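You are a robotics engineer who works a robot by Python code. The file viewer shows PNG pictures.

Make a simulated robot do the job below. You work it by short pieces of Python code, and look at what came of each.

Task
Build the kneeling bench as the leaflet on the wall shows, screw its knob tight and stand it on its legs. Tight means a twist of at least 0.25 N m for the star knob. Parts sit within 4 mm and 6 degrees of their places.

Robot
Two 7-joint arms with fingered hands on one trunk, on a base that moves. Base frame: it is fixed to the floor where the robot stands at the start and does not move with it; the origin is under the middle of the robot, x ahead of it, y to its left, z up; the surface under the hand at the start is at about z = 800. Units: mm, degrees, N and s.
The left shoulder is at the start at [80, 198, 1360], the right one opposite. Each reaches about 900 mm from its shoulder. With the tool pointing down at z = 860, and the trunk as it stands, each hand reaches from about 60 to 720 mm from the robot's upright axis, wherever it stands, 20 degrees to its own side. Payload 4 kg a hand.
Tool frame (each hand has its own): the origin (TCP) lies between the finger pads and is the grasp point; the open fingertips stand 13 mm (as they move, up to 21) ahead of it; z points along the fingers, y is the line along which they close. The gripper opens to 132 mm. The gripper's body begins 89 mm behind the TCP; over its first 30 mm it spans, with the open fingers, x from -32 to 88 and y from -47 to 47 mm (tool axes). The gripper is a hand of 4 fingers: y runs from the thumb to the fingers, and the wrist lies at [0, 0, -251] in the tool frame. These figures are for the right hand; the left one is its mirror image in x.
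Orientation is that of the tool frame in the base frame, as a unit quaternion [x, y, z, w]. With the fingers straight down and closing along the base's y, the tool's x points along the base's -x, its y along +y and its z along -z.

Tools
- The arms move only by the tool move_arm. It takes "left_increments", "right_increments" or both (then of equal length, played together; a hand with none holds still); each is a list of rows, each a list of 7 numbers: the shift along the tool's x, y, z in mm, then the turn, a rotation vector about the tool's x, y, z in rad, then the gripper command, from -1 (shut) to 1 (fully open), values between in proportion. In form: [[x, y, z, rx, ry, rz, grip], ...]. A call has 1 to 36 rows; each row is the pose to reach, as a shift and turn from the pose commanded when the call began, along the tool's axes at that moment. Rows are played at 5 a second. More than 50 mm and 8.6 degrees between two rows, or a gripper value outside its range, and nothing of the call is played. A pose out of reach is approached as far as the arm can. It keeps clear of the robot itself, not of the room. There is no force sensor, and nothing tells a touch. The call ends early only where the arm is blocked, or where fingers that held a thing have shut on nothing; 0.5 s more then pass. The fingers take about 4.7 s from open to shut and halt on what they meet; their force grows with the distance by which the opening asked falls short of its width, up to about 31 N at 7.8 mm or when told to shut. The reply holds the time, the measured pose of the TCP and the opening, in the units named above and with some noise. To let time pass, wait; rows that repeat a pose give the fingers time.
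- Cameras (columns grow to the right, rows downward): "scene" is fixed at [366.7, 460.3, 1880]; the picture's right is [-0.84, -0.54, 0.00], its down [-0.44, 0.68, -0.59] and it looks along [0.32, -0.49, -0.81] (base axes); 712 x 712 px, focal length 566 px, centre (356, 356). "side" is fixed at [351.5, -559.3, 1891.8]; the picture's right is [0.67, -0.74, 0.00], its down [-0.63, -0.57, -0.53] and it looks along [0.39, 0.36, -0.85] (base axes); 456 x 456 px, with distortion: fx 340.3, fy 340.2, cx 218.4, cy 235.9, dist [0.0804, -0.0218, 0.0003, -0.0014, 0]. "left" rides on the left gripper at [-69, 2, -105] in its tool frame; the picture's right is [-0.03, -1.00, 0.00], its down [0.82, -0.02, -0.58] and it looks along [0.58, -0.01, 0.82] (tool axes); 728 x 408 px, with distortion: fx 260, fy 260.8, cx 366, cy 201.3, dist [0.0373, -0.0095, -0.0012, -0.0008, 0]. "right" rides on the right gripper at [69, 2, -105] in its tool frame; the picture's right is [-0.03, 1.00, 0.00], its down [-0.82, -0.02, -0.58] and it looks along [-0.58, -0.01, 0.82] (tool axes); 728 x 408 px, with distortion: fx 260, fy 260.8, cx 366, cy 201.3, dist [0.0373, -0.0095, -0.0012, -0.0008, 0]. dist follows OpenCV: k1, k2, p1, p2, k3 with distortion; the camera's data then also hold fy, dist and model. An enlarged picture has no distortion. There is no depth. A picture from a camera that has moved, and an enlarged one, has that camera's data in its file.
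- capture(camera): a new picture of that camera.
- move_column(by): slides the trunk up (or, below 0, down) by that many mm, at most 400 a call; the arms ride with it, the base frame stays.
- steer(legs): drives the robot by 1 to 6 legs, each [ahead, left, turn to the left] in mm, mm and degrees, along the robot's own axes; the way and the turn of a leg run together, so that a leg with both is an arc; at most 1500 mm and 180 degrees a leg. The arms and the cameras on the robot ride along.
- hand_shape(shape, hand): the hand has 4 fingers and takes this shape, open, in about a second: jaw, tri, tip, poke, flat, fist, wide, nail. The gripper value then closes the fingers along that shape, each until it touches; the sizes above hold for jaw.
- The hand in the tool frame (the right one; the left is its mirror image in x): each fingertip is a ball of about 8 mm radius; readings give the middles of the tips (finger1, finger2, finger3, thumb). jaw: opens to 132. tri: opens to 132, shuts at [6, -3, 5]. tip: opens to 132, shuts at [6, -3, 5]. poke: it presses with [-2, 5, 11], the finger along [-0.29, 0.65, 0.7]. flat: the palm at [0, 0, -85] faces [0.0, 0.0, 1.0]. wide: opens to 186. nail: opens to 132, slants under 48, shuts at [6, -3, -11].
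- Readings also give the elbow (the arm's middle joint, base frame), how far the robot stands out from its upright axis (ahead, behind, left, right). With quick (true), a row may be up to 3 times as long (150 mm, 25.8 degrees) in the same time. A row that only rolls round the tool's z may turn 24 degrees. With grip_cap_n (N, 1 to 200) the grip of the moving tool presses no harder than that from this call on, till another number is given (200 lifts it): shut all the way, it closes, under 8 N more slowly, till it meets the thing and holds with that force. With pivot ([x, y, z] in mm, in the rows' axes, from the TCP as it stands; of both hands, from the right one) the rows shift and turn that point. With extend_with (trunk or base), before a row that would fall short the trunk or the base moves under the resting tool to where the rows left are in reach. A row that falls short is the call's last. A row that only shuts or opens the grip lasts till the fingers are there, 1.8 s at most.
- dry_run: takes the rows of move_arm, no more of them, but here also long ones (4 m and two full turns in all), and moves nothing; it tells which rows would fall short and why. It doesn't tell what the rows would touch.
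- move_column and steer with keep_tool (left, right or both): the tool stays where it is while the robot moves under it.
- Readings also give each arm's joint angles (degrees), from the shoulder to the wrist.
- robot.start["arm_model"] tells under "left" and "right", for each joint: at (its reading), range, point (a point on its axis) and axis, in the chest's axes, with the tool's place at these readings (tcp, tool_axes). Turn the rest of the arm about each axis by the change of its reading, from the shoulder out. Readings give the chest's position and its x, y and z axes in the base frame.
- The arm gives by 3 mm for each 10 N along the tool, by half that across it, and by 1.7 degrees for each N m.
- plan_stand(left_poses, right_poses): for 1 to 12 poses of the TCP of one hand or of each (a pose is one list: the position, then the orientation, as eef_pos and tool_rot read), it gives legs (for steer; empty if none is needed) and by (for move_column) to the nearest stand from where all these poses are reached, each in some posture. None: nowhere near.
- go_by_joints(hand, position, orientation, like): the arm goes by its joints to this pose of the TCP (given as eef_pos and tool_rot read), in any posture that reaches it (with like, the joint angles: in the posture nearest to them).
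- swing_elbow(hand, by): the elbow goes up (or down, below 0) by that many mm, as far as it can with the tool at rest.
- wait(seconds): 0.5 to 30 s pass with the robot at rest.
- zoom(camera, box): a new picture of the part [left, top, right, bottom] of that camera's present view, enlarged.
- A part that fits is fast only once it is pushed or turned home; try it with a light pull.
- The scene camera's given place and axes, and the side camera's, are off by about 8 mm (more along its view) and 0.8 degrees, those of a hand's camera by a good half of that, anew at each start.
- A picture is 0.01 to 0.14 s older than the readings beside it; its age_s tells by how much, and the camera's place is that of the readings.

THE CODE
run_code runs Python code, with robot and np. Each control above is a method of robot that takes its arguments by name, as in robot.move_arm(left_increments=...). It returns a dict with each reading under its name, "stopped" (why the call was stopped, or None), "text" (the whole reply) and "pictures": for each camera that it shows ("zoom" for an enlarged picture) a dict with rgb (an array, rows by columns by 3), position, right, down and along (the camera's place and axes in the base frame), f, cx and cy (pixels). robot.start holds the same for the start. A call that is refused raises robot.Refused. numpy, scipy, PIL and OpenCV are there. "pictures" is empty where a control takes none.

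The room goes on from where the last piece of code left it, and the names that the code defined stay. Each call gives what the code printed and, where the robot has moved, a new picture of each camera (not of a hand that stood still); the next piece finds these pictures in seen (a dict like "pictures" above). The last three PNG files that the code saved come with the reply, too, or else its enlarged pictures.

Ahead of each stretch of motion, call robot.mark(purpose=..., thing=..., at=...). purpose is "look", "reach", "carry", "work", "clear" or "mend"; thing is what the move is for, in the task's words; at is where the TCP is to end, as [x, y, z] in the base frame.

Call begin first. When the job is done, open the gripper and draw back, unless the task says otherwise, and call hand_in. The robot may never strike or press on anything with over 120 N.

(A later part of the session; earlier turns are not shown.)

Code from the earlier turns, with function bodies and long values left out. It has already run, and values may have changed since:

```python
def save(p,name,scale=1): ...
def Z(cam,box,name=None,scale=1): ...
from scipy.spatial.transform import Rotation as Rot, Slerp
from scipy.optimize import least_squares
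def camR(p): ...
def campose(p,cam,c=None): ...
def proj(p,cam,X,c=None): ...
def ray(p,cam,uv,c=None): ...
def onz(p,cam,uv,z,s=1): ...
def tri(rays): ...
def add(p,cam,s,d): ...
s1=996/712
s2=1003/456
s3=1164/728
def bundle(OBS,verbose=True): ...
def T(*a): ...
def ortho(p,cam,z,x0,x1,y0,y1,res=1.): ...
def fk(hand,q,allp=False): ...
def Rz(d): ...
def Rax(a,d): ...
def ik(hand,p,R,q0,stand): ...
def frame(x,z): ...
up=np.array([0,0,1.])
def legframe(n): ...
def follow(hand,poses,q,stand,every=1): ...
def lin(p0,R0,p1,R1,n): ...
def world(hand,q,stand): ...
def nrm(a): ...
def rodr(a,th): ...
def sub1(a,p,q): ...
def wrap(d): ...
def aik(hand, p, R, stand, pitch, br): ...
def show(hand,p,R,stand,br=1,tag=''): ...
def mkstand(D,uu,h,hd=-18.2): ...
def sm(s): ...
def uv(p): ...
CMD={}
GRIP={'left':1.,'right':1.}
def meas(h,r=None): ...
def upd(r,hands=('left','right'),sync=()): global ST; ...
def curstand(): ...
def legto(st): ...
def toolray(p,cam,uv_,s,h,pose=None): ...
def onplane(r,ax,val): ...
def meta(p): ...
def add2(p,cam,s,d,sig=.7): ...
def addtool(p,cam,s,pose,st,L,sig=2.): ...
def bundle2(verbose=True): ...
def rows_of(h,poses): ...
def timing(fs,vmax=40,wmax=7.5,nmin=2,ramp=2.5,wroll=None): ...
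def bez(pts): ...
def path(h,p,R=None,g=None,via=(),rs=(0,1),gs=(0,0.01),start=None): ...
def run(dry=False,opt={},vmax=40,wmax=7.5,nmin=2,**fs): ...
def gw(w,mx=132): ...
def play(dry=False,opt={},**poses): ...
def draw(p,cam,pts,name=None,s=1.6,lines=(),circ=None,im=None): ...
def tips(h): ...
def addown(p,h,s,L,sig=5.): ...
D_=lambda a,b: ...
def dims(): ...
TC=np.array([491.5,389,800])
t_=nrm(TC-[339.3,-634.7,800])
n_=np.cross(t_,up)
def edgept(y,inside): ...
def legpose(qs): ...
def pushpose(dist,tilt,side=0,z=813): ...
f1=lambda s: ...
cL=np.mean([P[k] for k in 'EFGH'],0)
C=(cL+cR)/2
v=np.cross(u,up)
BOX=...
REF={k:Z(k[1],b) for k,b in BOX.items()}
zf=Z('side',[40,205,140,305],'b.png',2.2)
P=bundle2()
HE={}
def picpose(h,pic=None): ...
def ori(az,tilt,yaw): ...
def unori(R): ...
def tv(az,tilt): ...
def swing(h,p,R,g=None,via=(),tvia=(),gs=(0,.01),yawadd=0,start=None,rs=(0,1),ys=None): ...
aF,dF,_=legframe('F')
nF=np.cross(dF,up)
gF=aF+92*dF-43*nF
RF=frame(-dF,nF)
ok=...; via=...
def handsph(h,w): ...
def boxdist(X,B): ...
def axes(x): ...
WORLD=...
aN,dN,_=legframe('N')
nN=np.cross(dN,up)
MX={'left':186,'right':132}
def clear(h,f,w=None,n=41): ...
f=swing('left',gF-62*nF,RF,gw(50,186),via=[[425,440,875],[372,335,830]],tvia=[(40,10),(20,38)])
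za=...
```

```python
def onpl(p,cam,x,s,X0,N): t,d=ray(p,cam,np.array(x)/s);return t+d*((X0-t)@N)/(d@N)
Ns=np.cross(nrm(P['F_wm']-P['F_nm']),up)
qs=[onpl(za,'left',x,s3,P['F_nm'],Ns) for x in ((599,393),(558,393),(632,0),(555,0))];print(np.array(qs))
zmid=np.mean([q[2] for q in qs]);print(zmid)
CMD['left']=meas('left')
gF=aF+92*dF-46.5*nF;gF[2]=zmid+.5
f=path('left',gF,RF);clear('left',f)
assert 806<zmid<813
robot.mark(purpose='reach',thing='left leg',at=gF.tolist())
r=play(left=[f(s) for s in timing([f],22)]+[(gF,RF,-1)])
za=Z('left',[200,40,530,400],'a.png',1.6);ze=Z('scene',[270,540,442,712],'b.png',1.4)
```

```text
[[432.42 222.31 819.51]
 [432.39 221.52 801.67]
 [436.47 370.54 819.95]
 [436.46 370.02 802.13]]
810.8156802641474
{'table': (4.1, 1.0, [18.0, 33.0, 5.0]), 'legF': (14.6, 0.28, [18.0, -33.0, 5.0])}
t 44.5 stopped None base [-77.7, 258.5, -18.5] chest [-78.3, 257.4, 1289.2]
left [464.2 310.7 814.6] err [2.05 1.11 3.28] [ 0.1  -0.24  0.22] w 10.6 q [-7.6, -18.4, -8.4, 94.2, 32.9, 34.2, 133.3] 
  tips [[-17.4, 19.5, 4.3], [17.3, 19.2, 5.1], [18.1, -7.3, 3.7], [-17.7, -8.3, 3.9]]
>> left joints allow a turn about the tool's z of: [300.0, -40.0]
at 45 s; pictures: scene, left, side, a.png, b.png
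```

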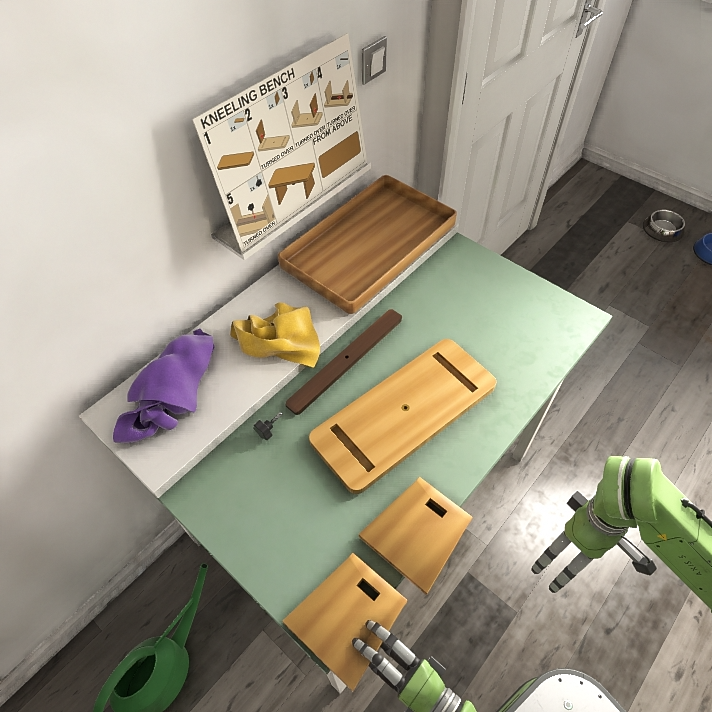

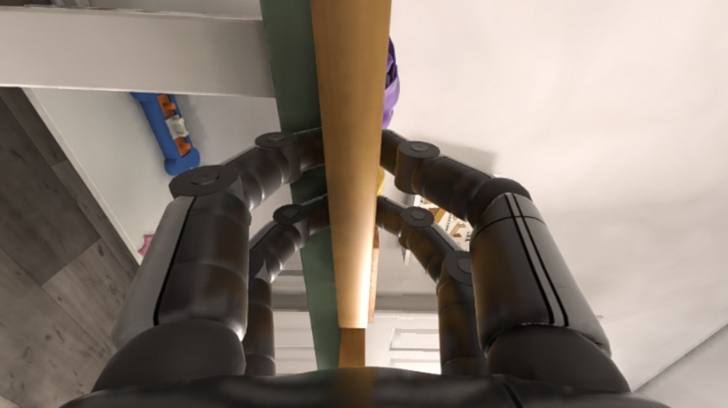

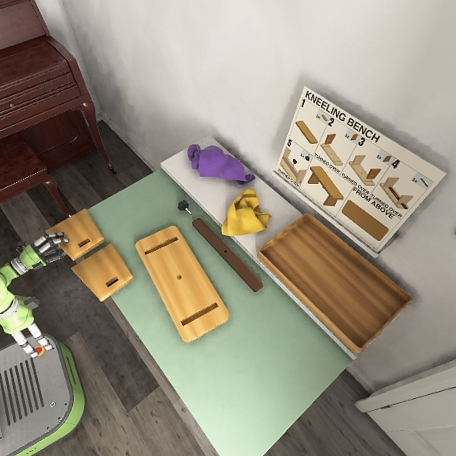

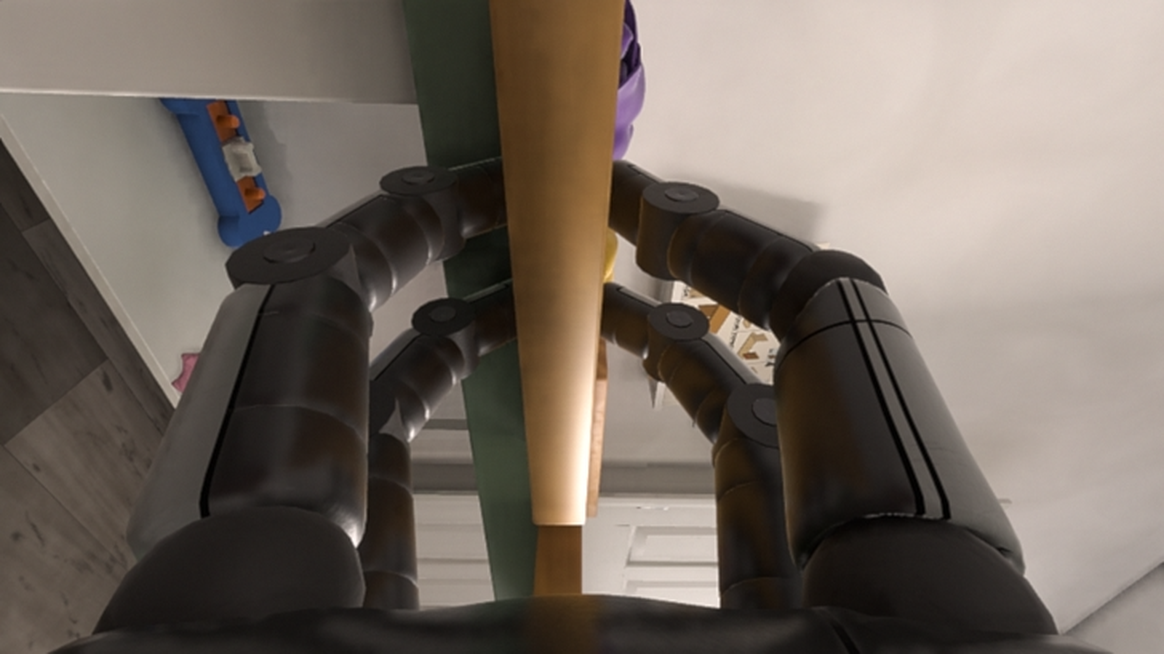

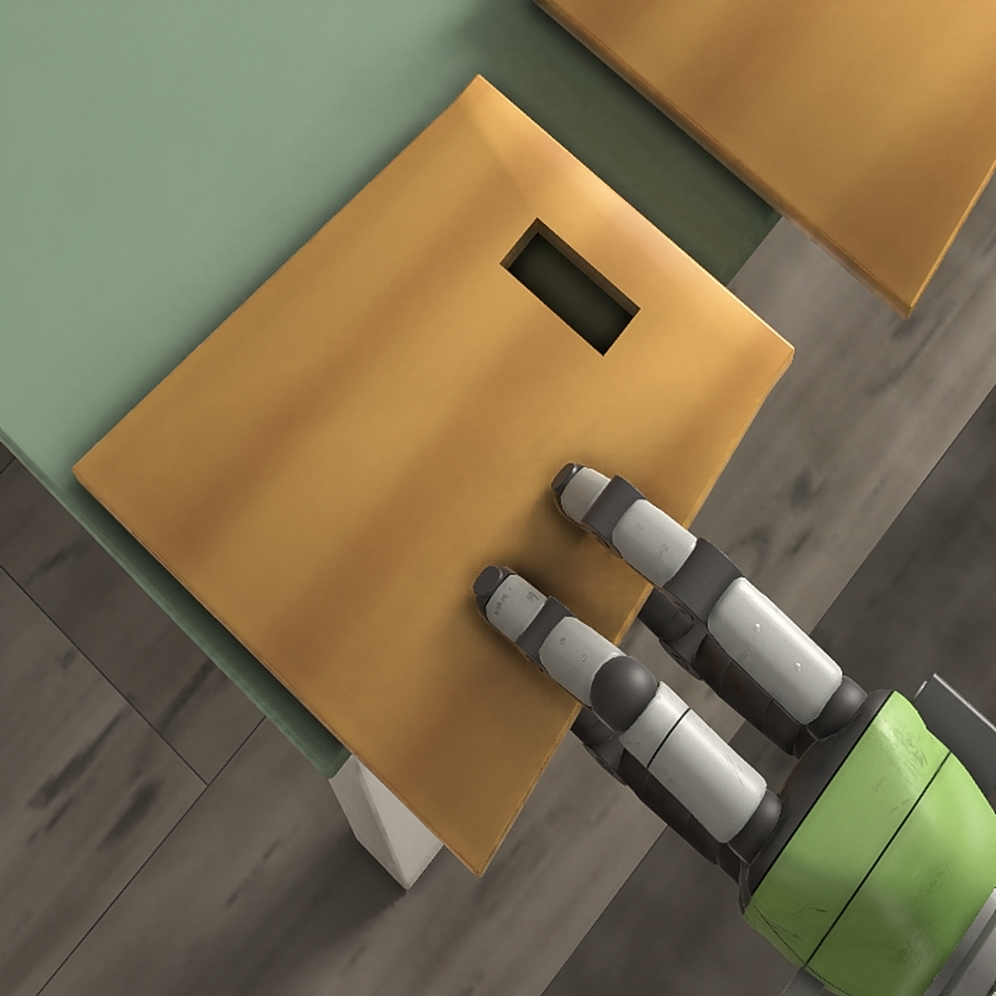

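```python
pg,Rg=picpose('left');print(pg,pg-CMD['left'][0])
legF0=(aF-9*up,np.array([nF,np.cross(dF,nF),dF]).T)   # leg frame: origin at the middle of the narrow end; x across, z along
INH={'left':(Rg.T@(legF0[0]-pg),Rg.T@legF0[1])};print(INH)
p1=CMD['left'][0]+35*up+4*nF
robot.mark(purpose='carry',thing='left leg',at=(cL-45*v+82*up).tolist())
r=run(left=path('left',p1),vmax=14)
za=Z('left',[200,40,530,400],'a.png',1.6);ze=Z('scene',[270,540,442,712],'b.png',1.4);zf=Z('side',[30,190,130,290],'c.png',2.2)
```

```text
[464.71 311.84 814.69] [2.56 2.25 3.37]
{'left': (array([94.77,  3.98, 43.81]), array([[ 0.,  0., -1.],
       [ 0.,  1.,  0.],
       [ 1., -0.,  0.]]))}
t 46.5 stopped None base [-77.7, 258.5, -18.5] chest [-78.2, 257.0, 1289.4]
left [466.7 310.5 847.2] err [0.59 1.43 0.88] [-0.01 -0.23  0.33] w 10.9 q [-7.5, -22.0, -5.5, 101.1, 42.8, 29.1, 125.1] 
  tips [[-17.4, 19.5, 4.3], [17.3, 19.2, 5.1], [18.1, -7.3, 3.7], [-17.7, -8.3, 3.9]]
>> left joints allow a turn about the tool's z of: [300.0, -50.0]
at 47 s; pictures: scene, left, side, a.png, b.png, c.png
```

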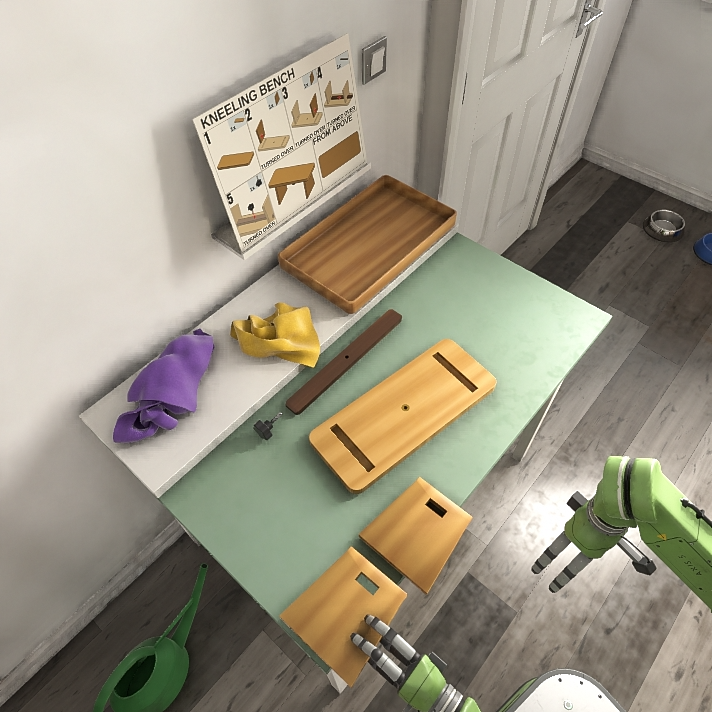

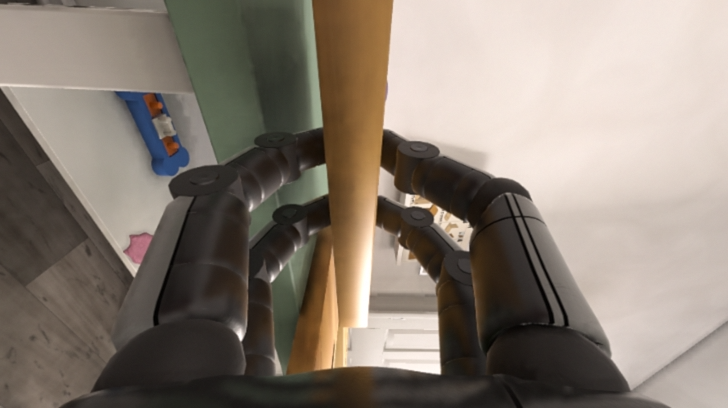

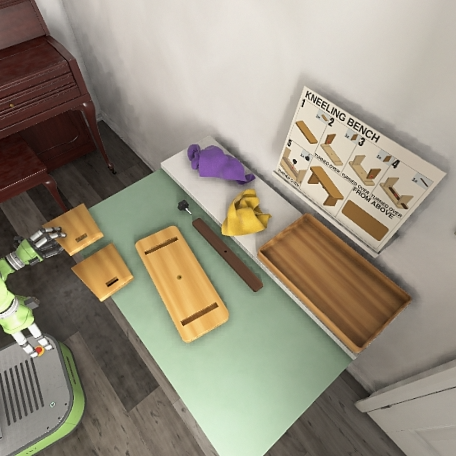

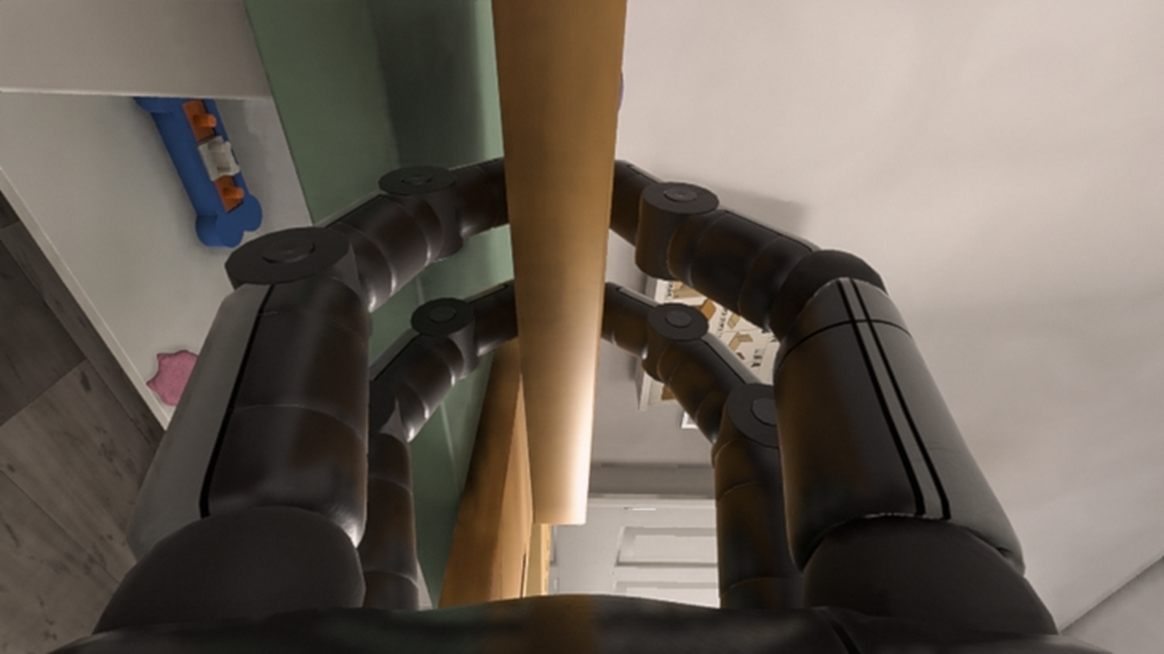

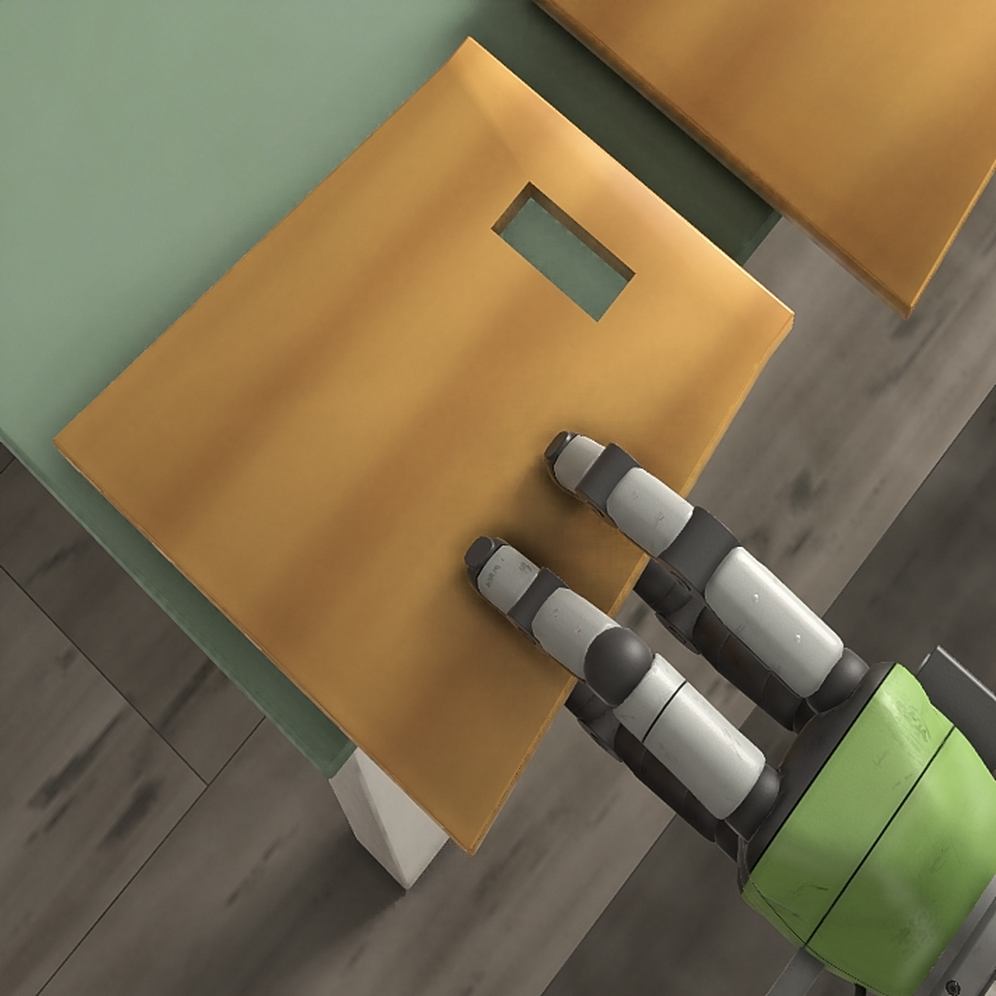

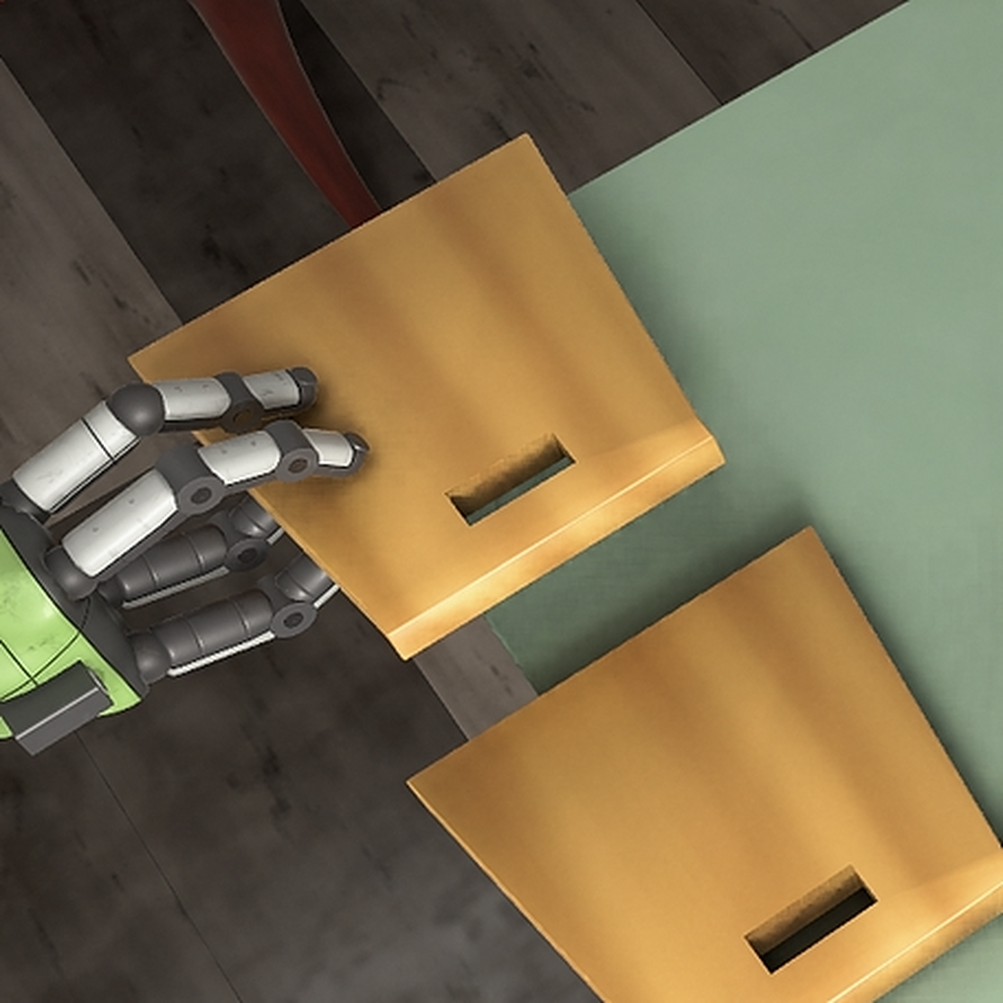

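```python
cL=np.mean([P[k] for k in 'EFGH'],0);cR=np.mean([P[k] for k in 'ABCD'],0);C=(cL+cR)/2
u=nrm((cL-cR)*[1,1,0]);v=np.cross(u,up);RS=np.array([v,u,up]).T;print(cL,cR)
def toolfor(h,p,R): a,B=INH[h];Rt=R@B.T;return p-Rt@a,Rt
def objat(h,pose): a,B=INH[h];return pose[0]+pose[1]@a,pose[1]@B
LEG=np.array([(sx*w,sy*9,z) for w,z in ((64.6,0),(81.5,169)) for sx,sy in ((-1,-1),(1,-1),(1,1),(-1,1))])
ph,Rh=toolfor('left',cL+7*up,RS);p0=CMD['left'][0]
f=path('left',ph,Rh,via=[p0+[10,-5,90],ph+[0,0,45]],rs=(.05,.9))
for s in np.linspace(0,1,11):
    o=objat('left',f(s));X=o[0]+LEG@o[1].T;show('left',*f(s)[:2],curstand(),1,'low %.0f'%X[:,2].min())
clear('left',f)
r=run(left=f)
def views(k):
    return {c:Z(c,BOX[(k,c)]) for c in ('scene','side')}
V=views('L');save(V['scene'],'a.png',1.4);save(V['side'],'b.png',2.2);V['right']=Z('right',[385,305,535,390],'c.png',1.6)
```

```text
[680.2   23.58 822.83] [ 587.03 -260.73  823.69]
low 832 [466. 309. 846.] pitch (18, 45) best 18 [ -8. -31.  13.  90.  40.  30. 128.] 35
low 850 [473. 300. 872.] pitch (12, 39) best 15 [ -9. -37.  25.  87.  45.  28. 118.] 29
low 855 [488. 278. 893.] pitch (9, 33) best 9 [-11. -29.  14.  96.  57.  26.  95.] 37
low 857 [507. 247. 911.] pitch (6, 30) best 6 [-14. -28.  22.  90.  64.  27.  77.] 38
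low 858 [531. 210. 926.] pitch (0, 27) best 3 [-17. -23.  24.  86.  70.  28.  59.] 43
low 857 [555. 169. 936.] pitch (0, 27) best 3 [-19. -21.  34.  74.  70.  29.  47.] 45
low 854 [580. 129. 942.] pitch (0, 24) best 3 [-21. -14.  36.  65.  71.  29.  36.] 52
low 851 [602.  92. 944.] pitch (0, 21) best 3 [-22.  -5.  32.  60.  72.  29.  25.] 58
low 847 [620.  62. 942.] pitch (0, 21) best 3 [-23.   6.  21.  60.  73.  28.  13.] 47
low 841 [632.  41. 936.] pitch (3, 21) best 6 [-23.  10.  23.  51.  69.  28.   8.] 49
low 830 [637.  33. 924.] pitch (6, 24) best 9 [-24.  13.  21.  47.  62.  29.  14.] 45
{'table': (27.8, 0.0, [18.0, 15.0, -7.0]), 'legF': (-14.8, 0.0, [-18.0, 30.0, -34.0]), 'legN': (43.3, 1.0, [0.0, 0.0, -251.0])}
t 51.0 stopped None base [-77.7, 258.4, -18.5] chest [-78.2, 255.7, 1284.3]
left [636.6  36.1 929. ] err [-0.29  2.6   4.6 ] [ 0.01 -0.13  0.2 ] w 10.9 q [-23.4, 15.4, 11.3, 58.4, 70.4, 28.5, 5.9] 
  tips [[-17.4, 19.5, 4.3], [17.3, 19.2, 5.1], [18.1, -7.3, 3.7], [-17.7, -8.3, 3.9]]
>> left joints allow a turn about the tool's z of: [210.0, -170.0]
at 51 s; pictures: scene, left, side, a.png, b.png, c.png
```

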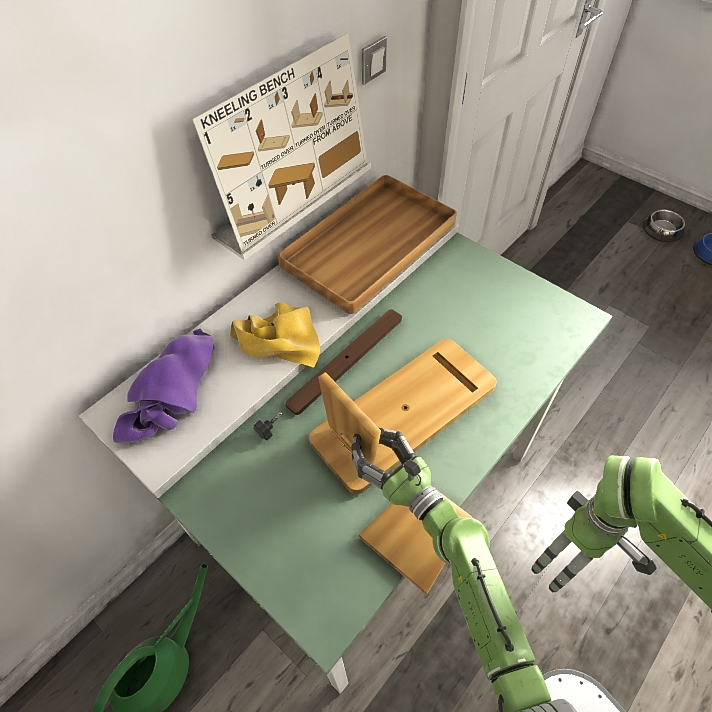

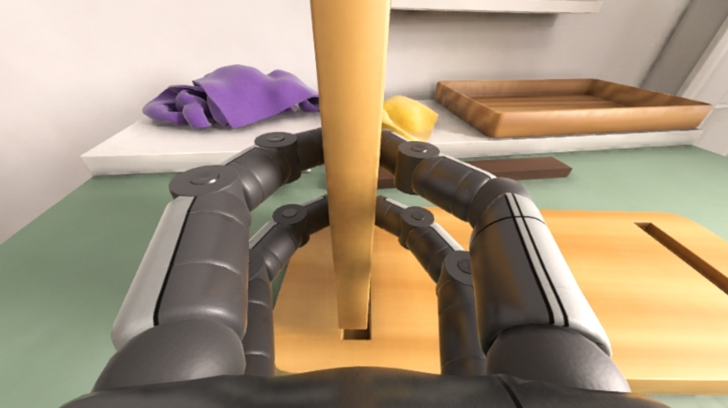

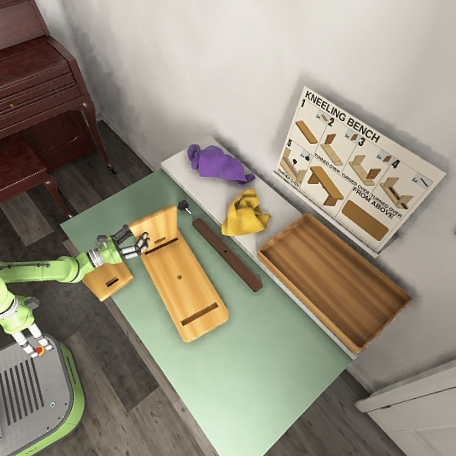

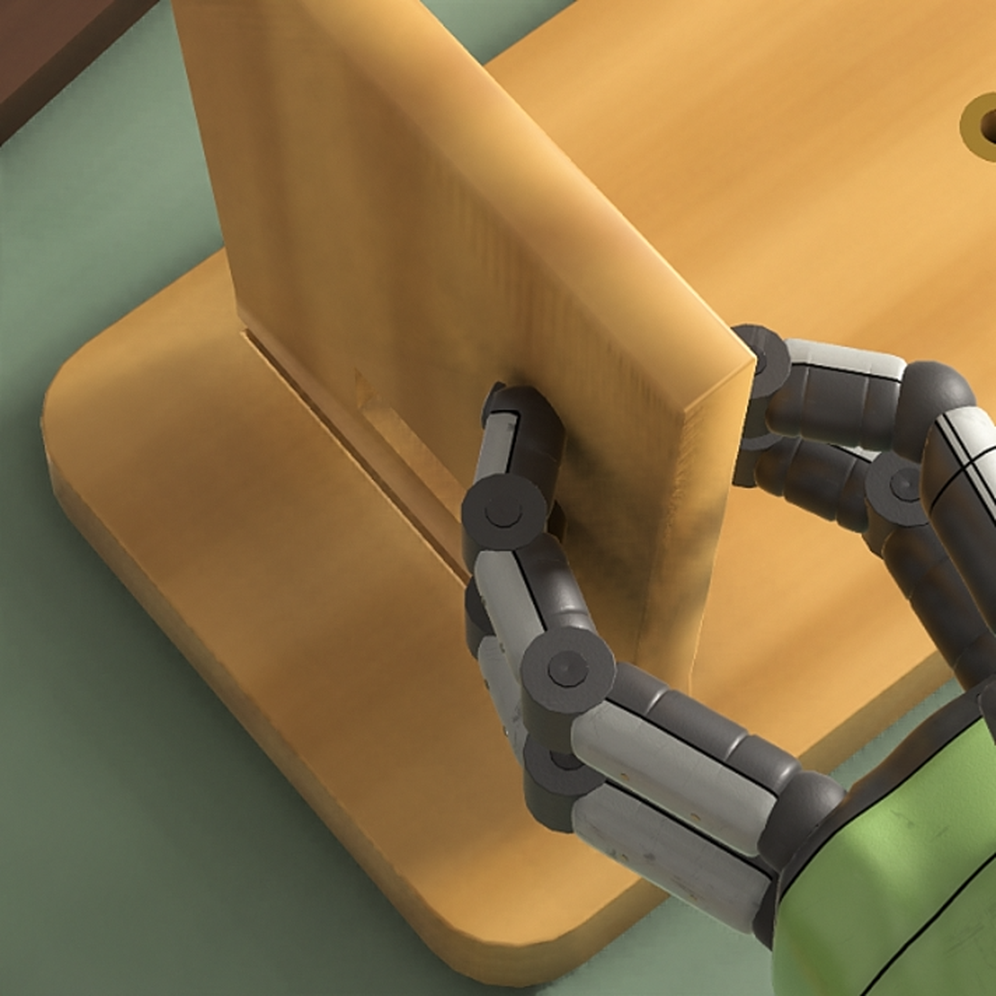

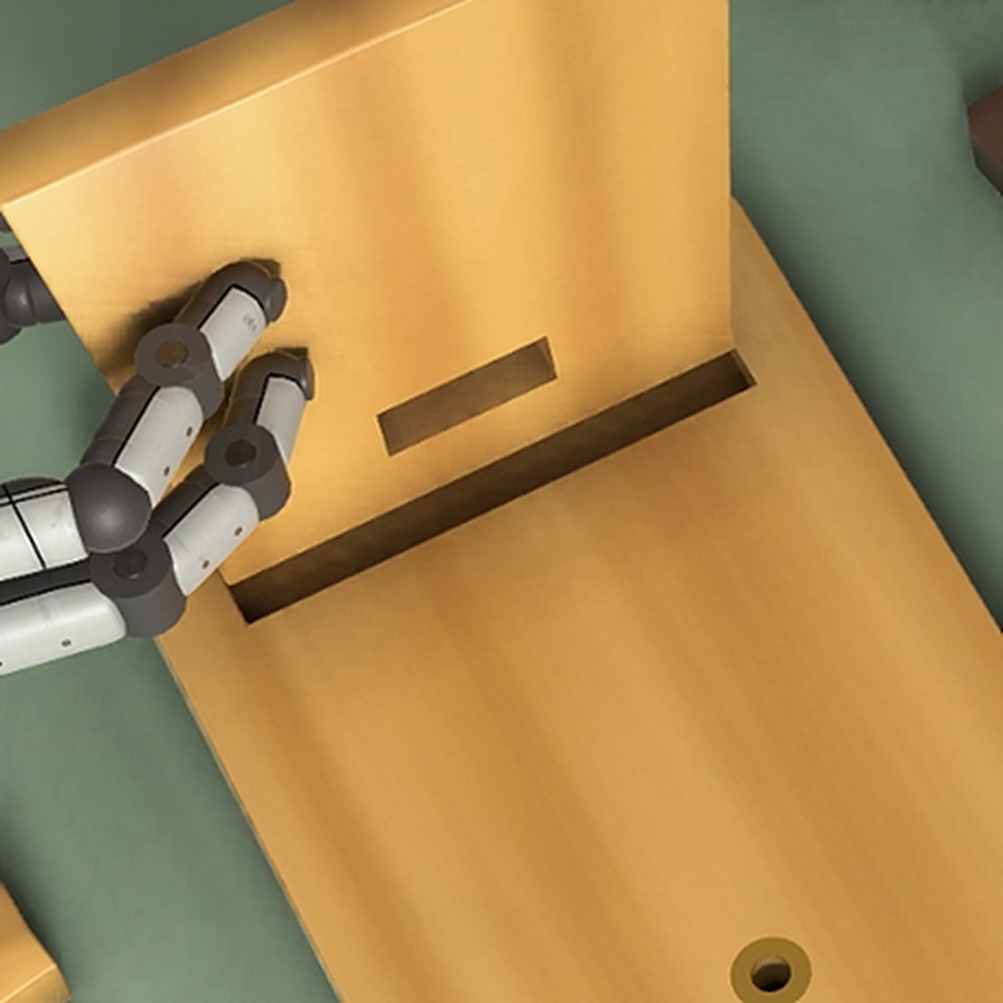

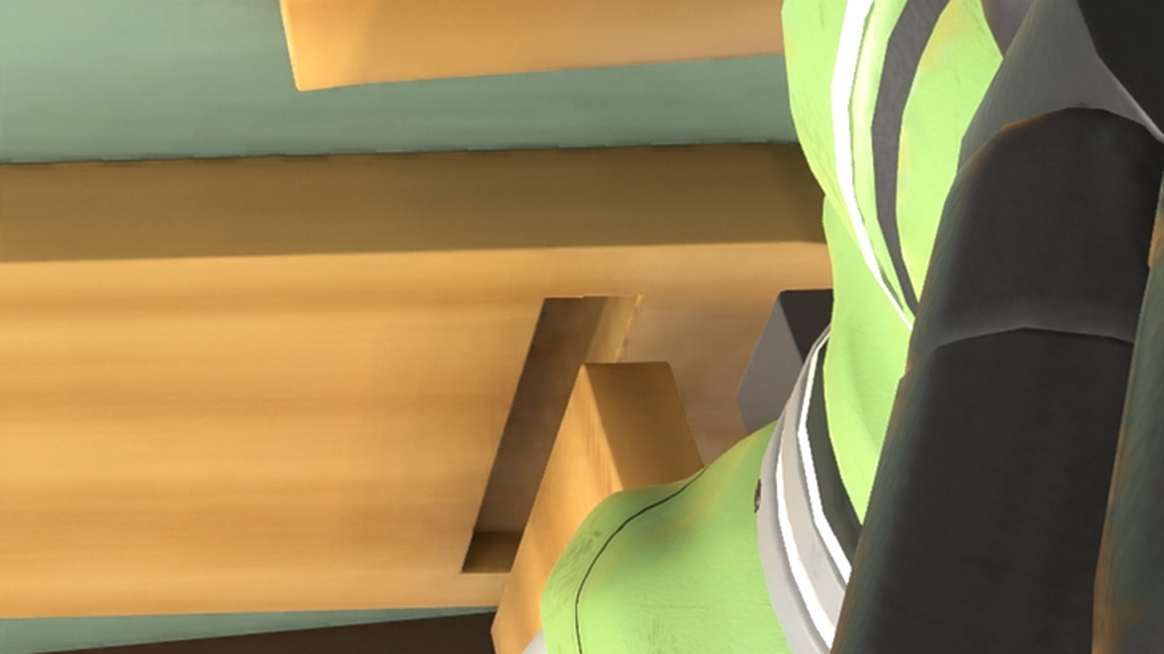

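```python
del WORLD['legF']
V['left']=Z('left',[295,290,415,358],'c.png',1.6);save(REF[('L','scene')],'a.png',1.4);save(REF[('L','side')],'b.png',2.2)
```

```text
at 51 s; pictures: c.png, a.png, b.png
```

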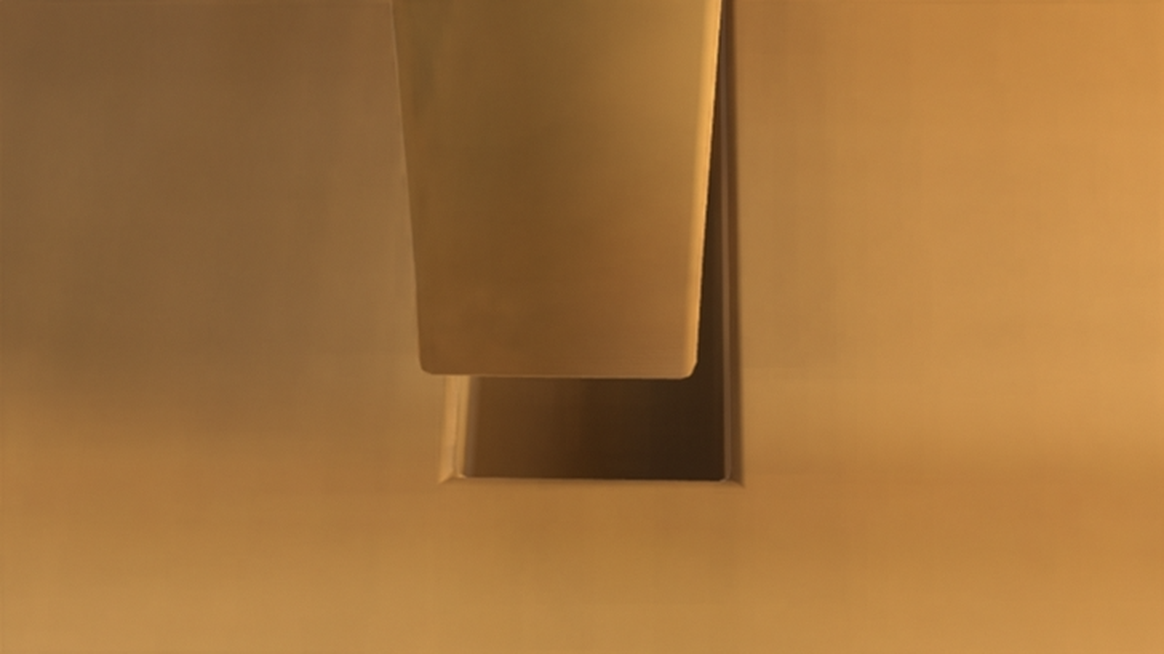

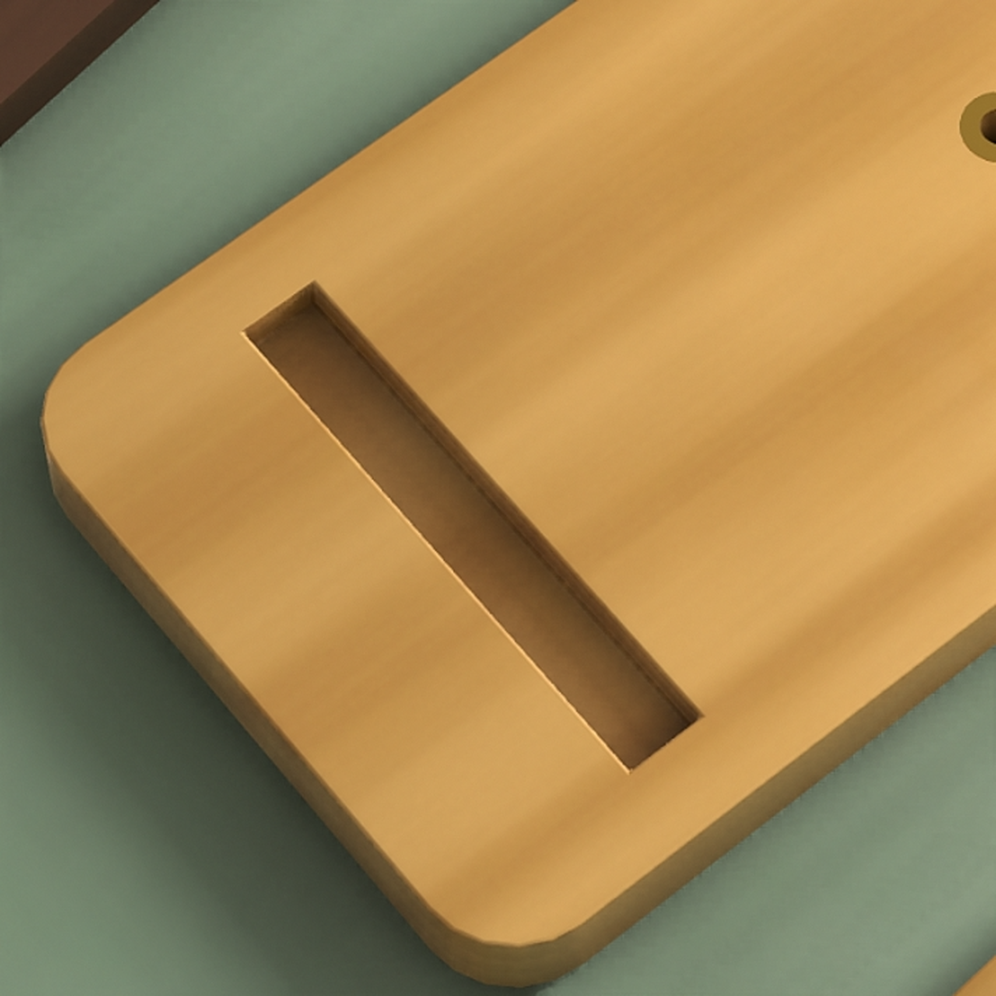

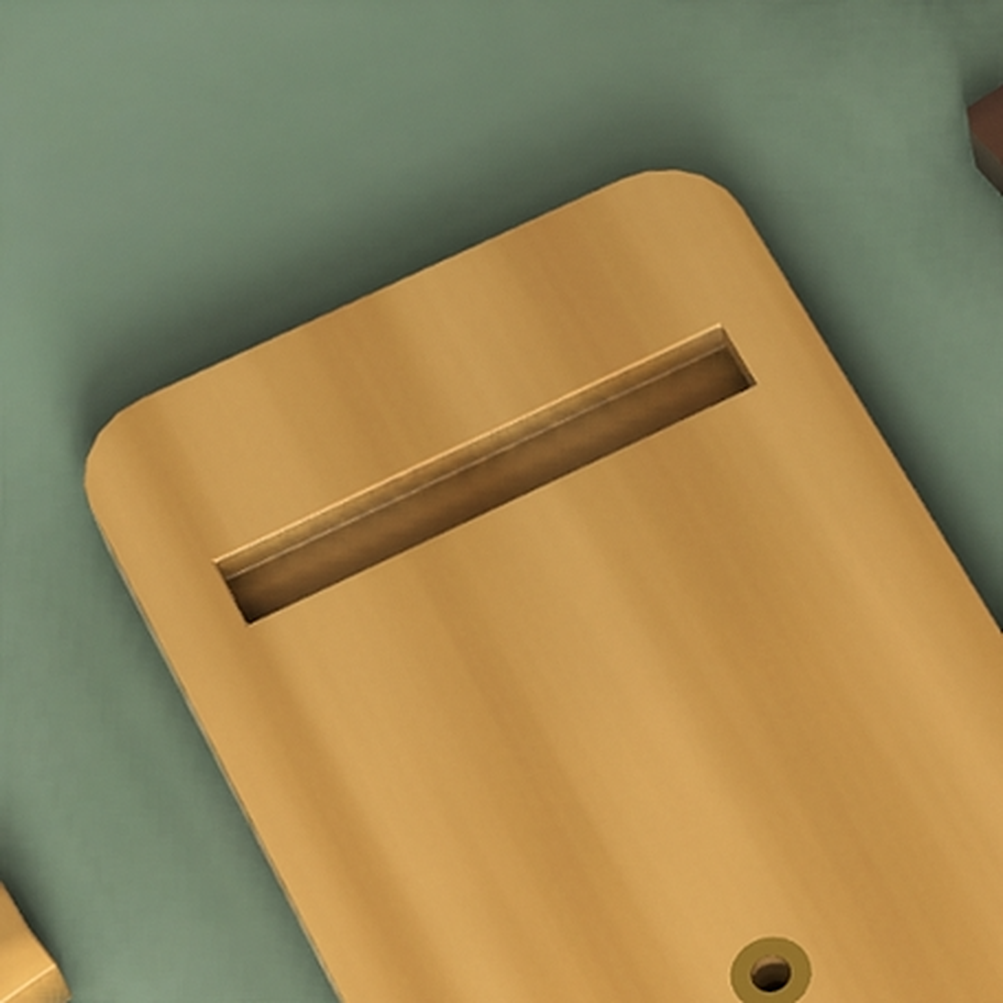

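```python
SC={'scene':s1,'side':s2,'left':s3,'right':s3}
def fitleg(V,c0,slot,leg):
    # slot: cam -> {(sv,su):px}; leg: cam -> {(kind,sv,su):px}
    cams=list(slot)
    def pt(k,x):
        kind,sv,su=k;w,z={'b':(x[8]/2,0),'t':(81.5,169),'h0':(21.1,x[10]),'h1':(21.1,x[10]+18.2)}[kind];return np.array([sv*w,su*x[9]/2,z])
    def res(x):
        R=RS@Rot.from_rotvec(np.radians(x[3:6])).as_matrix();p=c0+RS@x[:3];r=[]
        for i,c in enumerate(cams):
            o=x[11+2*i:13+2*i]
            for (sv,su),px in slot[c].items(): r+=list(proj(V[c],c,c0+RS@[sv*x[6]/2,su*x[7]/2,0])[0]*SC[c]+o-px)
            for k,px in leg.get(c,{}).items(): r+=list((proj(V[c],c,p+R@pt(k,x))[0]*SC[c]+o-px)*(.4 if k[0]=='t' else 1))
        return np.r_[r,(x[10]-22)*.5]
    s=least_squares(res,np.r_[0,0,8,0,0,0,131,20,129.2,18,22,np.zeros(2*len(cams))]);x=s.x
    print('offset v,u,z',x[:3],'rot',x[3:6],'dims',x[6:11],'rms',np.sqrt(np.mean(s.fun**2)),'max',np.abs(s.fun).max(),'cam off',x[11:])
    return c0+RS@x[:3],RS@Rot.from_rotvec(np.radians(x[3:6])).as_matrix()
slotL={'scene':{(1,1):(240,333),(1,-1):(315,280),(-1,-1):(706,716),(-1,1):(629,774)},'side':{(1,1):(720,323),(1,-1):(758,384),(-1,-1):(247,626),(-1,1):(212,560)},
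 'right':{(-1,-1):(543,297),(-1,1):(644,295),(1,-1):(459,573)},'left':{(-1,1):(437,484),(-1,-1):(746,488)}}
leg={'left':{('b',-1,1):(421,375),('b',-1,-1):(694,380)},'right':{('b',-1,-1):(582,363),('b',-1,1):(668,361),('b',1,-1):(491,632)},
 'side':{('b',-1,-1):(228,587),('b',1,-1):(735,348),('t',-1,-1):(1,205),('h1',-1,-1):(375,413),('h1',1,-1):(548,336),('h0',1,-1):(557,378),('h0',-1,-1):(388,456)},
 'scene':{('b',1,1):(238,316),('t',-1,1):(683,412),('t',-1,-1):(757,357)}}
lp,lR=fitleg(V,cL,slotL,leg)
o=objat('left',picpose('left'));print('by readings',RS.T@(o[0]-cL),np.degrees(Rot.from_matrix(RS.T@o[1]).as_rotvec()),picpose('left')[0])
```

```text
offset v,u,z [-1.12  2.49 13.07] rot [-0.01  0.31  0.22] dims [131.31  20.69 129.05  17.55  21.69] rms 0.8997703512190981 max 2.0172346586048207 cam off [-0.26  0.36 -2.35 -1.52 -6.2  -8.34  6.86 -9.3 ]
by readings [-0.51  0.69 13.61] [ 0.05 -0.13  0.19] [636.36  34.16 930.9 ]
at 51 s; pictures: none, as the robot has not moved
```

```python
def corrected(h,cur,tgt):
    dR=tgt[1]@cur[1].T;p,R=CMD[h];return tgt[0]+dR@(p-cur[0]),dR@R
p1,R1=corrected('left',(lp,lR),(cL+2*up,RS))
r=run(left=path('left',p1,R1),vmax=8,nmin=3)
V=views('L');save(V['side'],'a.png',2.2);V['right']=Z('right',[385,305,535,390],'b.png',1.6);V['left']=Z('left',[295,290,415,358],'c.png',1.6)
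```

```text
t 51.9 stopped None base [-77.7, 258.5, -18.5] chest [-78.0, 255.5, 1284.3]
left [637.2  33.5 918.9] err [0.46 2.42 5.82] [-0.08 -0.37  0.17] w 10.9 q [-23.3, 17.8, 7.6, 57.3, 63.7, 28.7, 12.7] 
  tips [[-17.4, 19.5, 4.3], [17.3, 19.2, 5.1], [18.1, -7.3, 3.7], [-17.7, -8.3, 3.9]]
>> left joints allow a turn about the tool's z of: [210.0, -160.0]
at 52 s; pictures: scene, left, side, a.png, b.png, c.png
```

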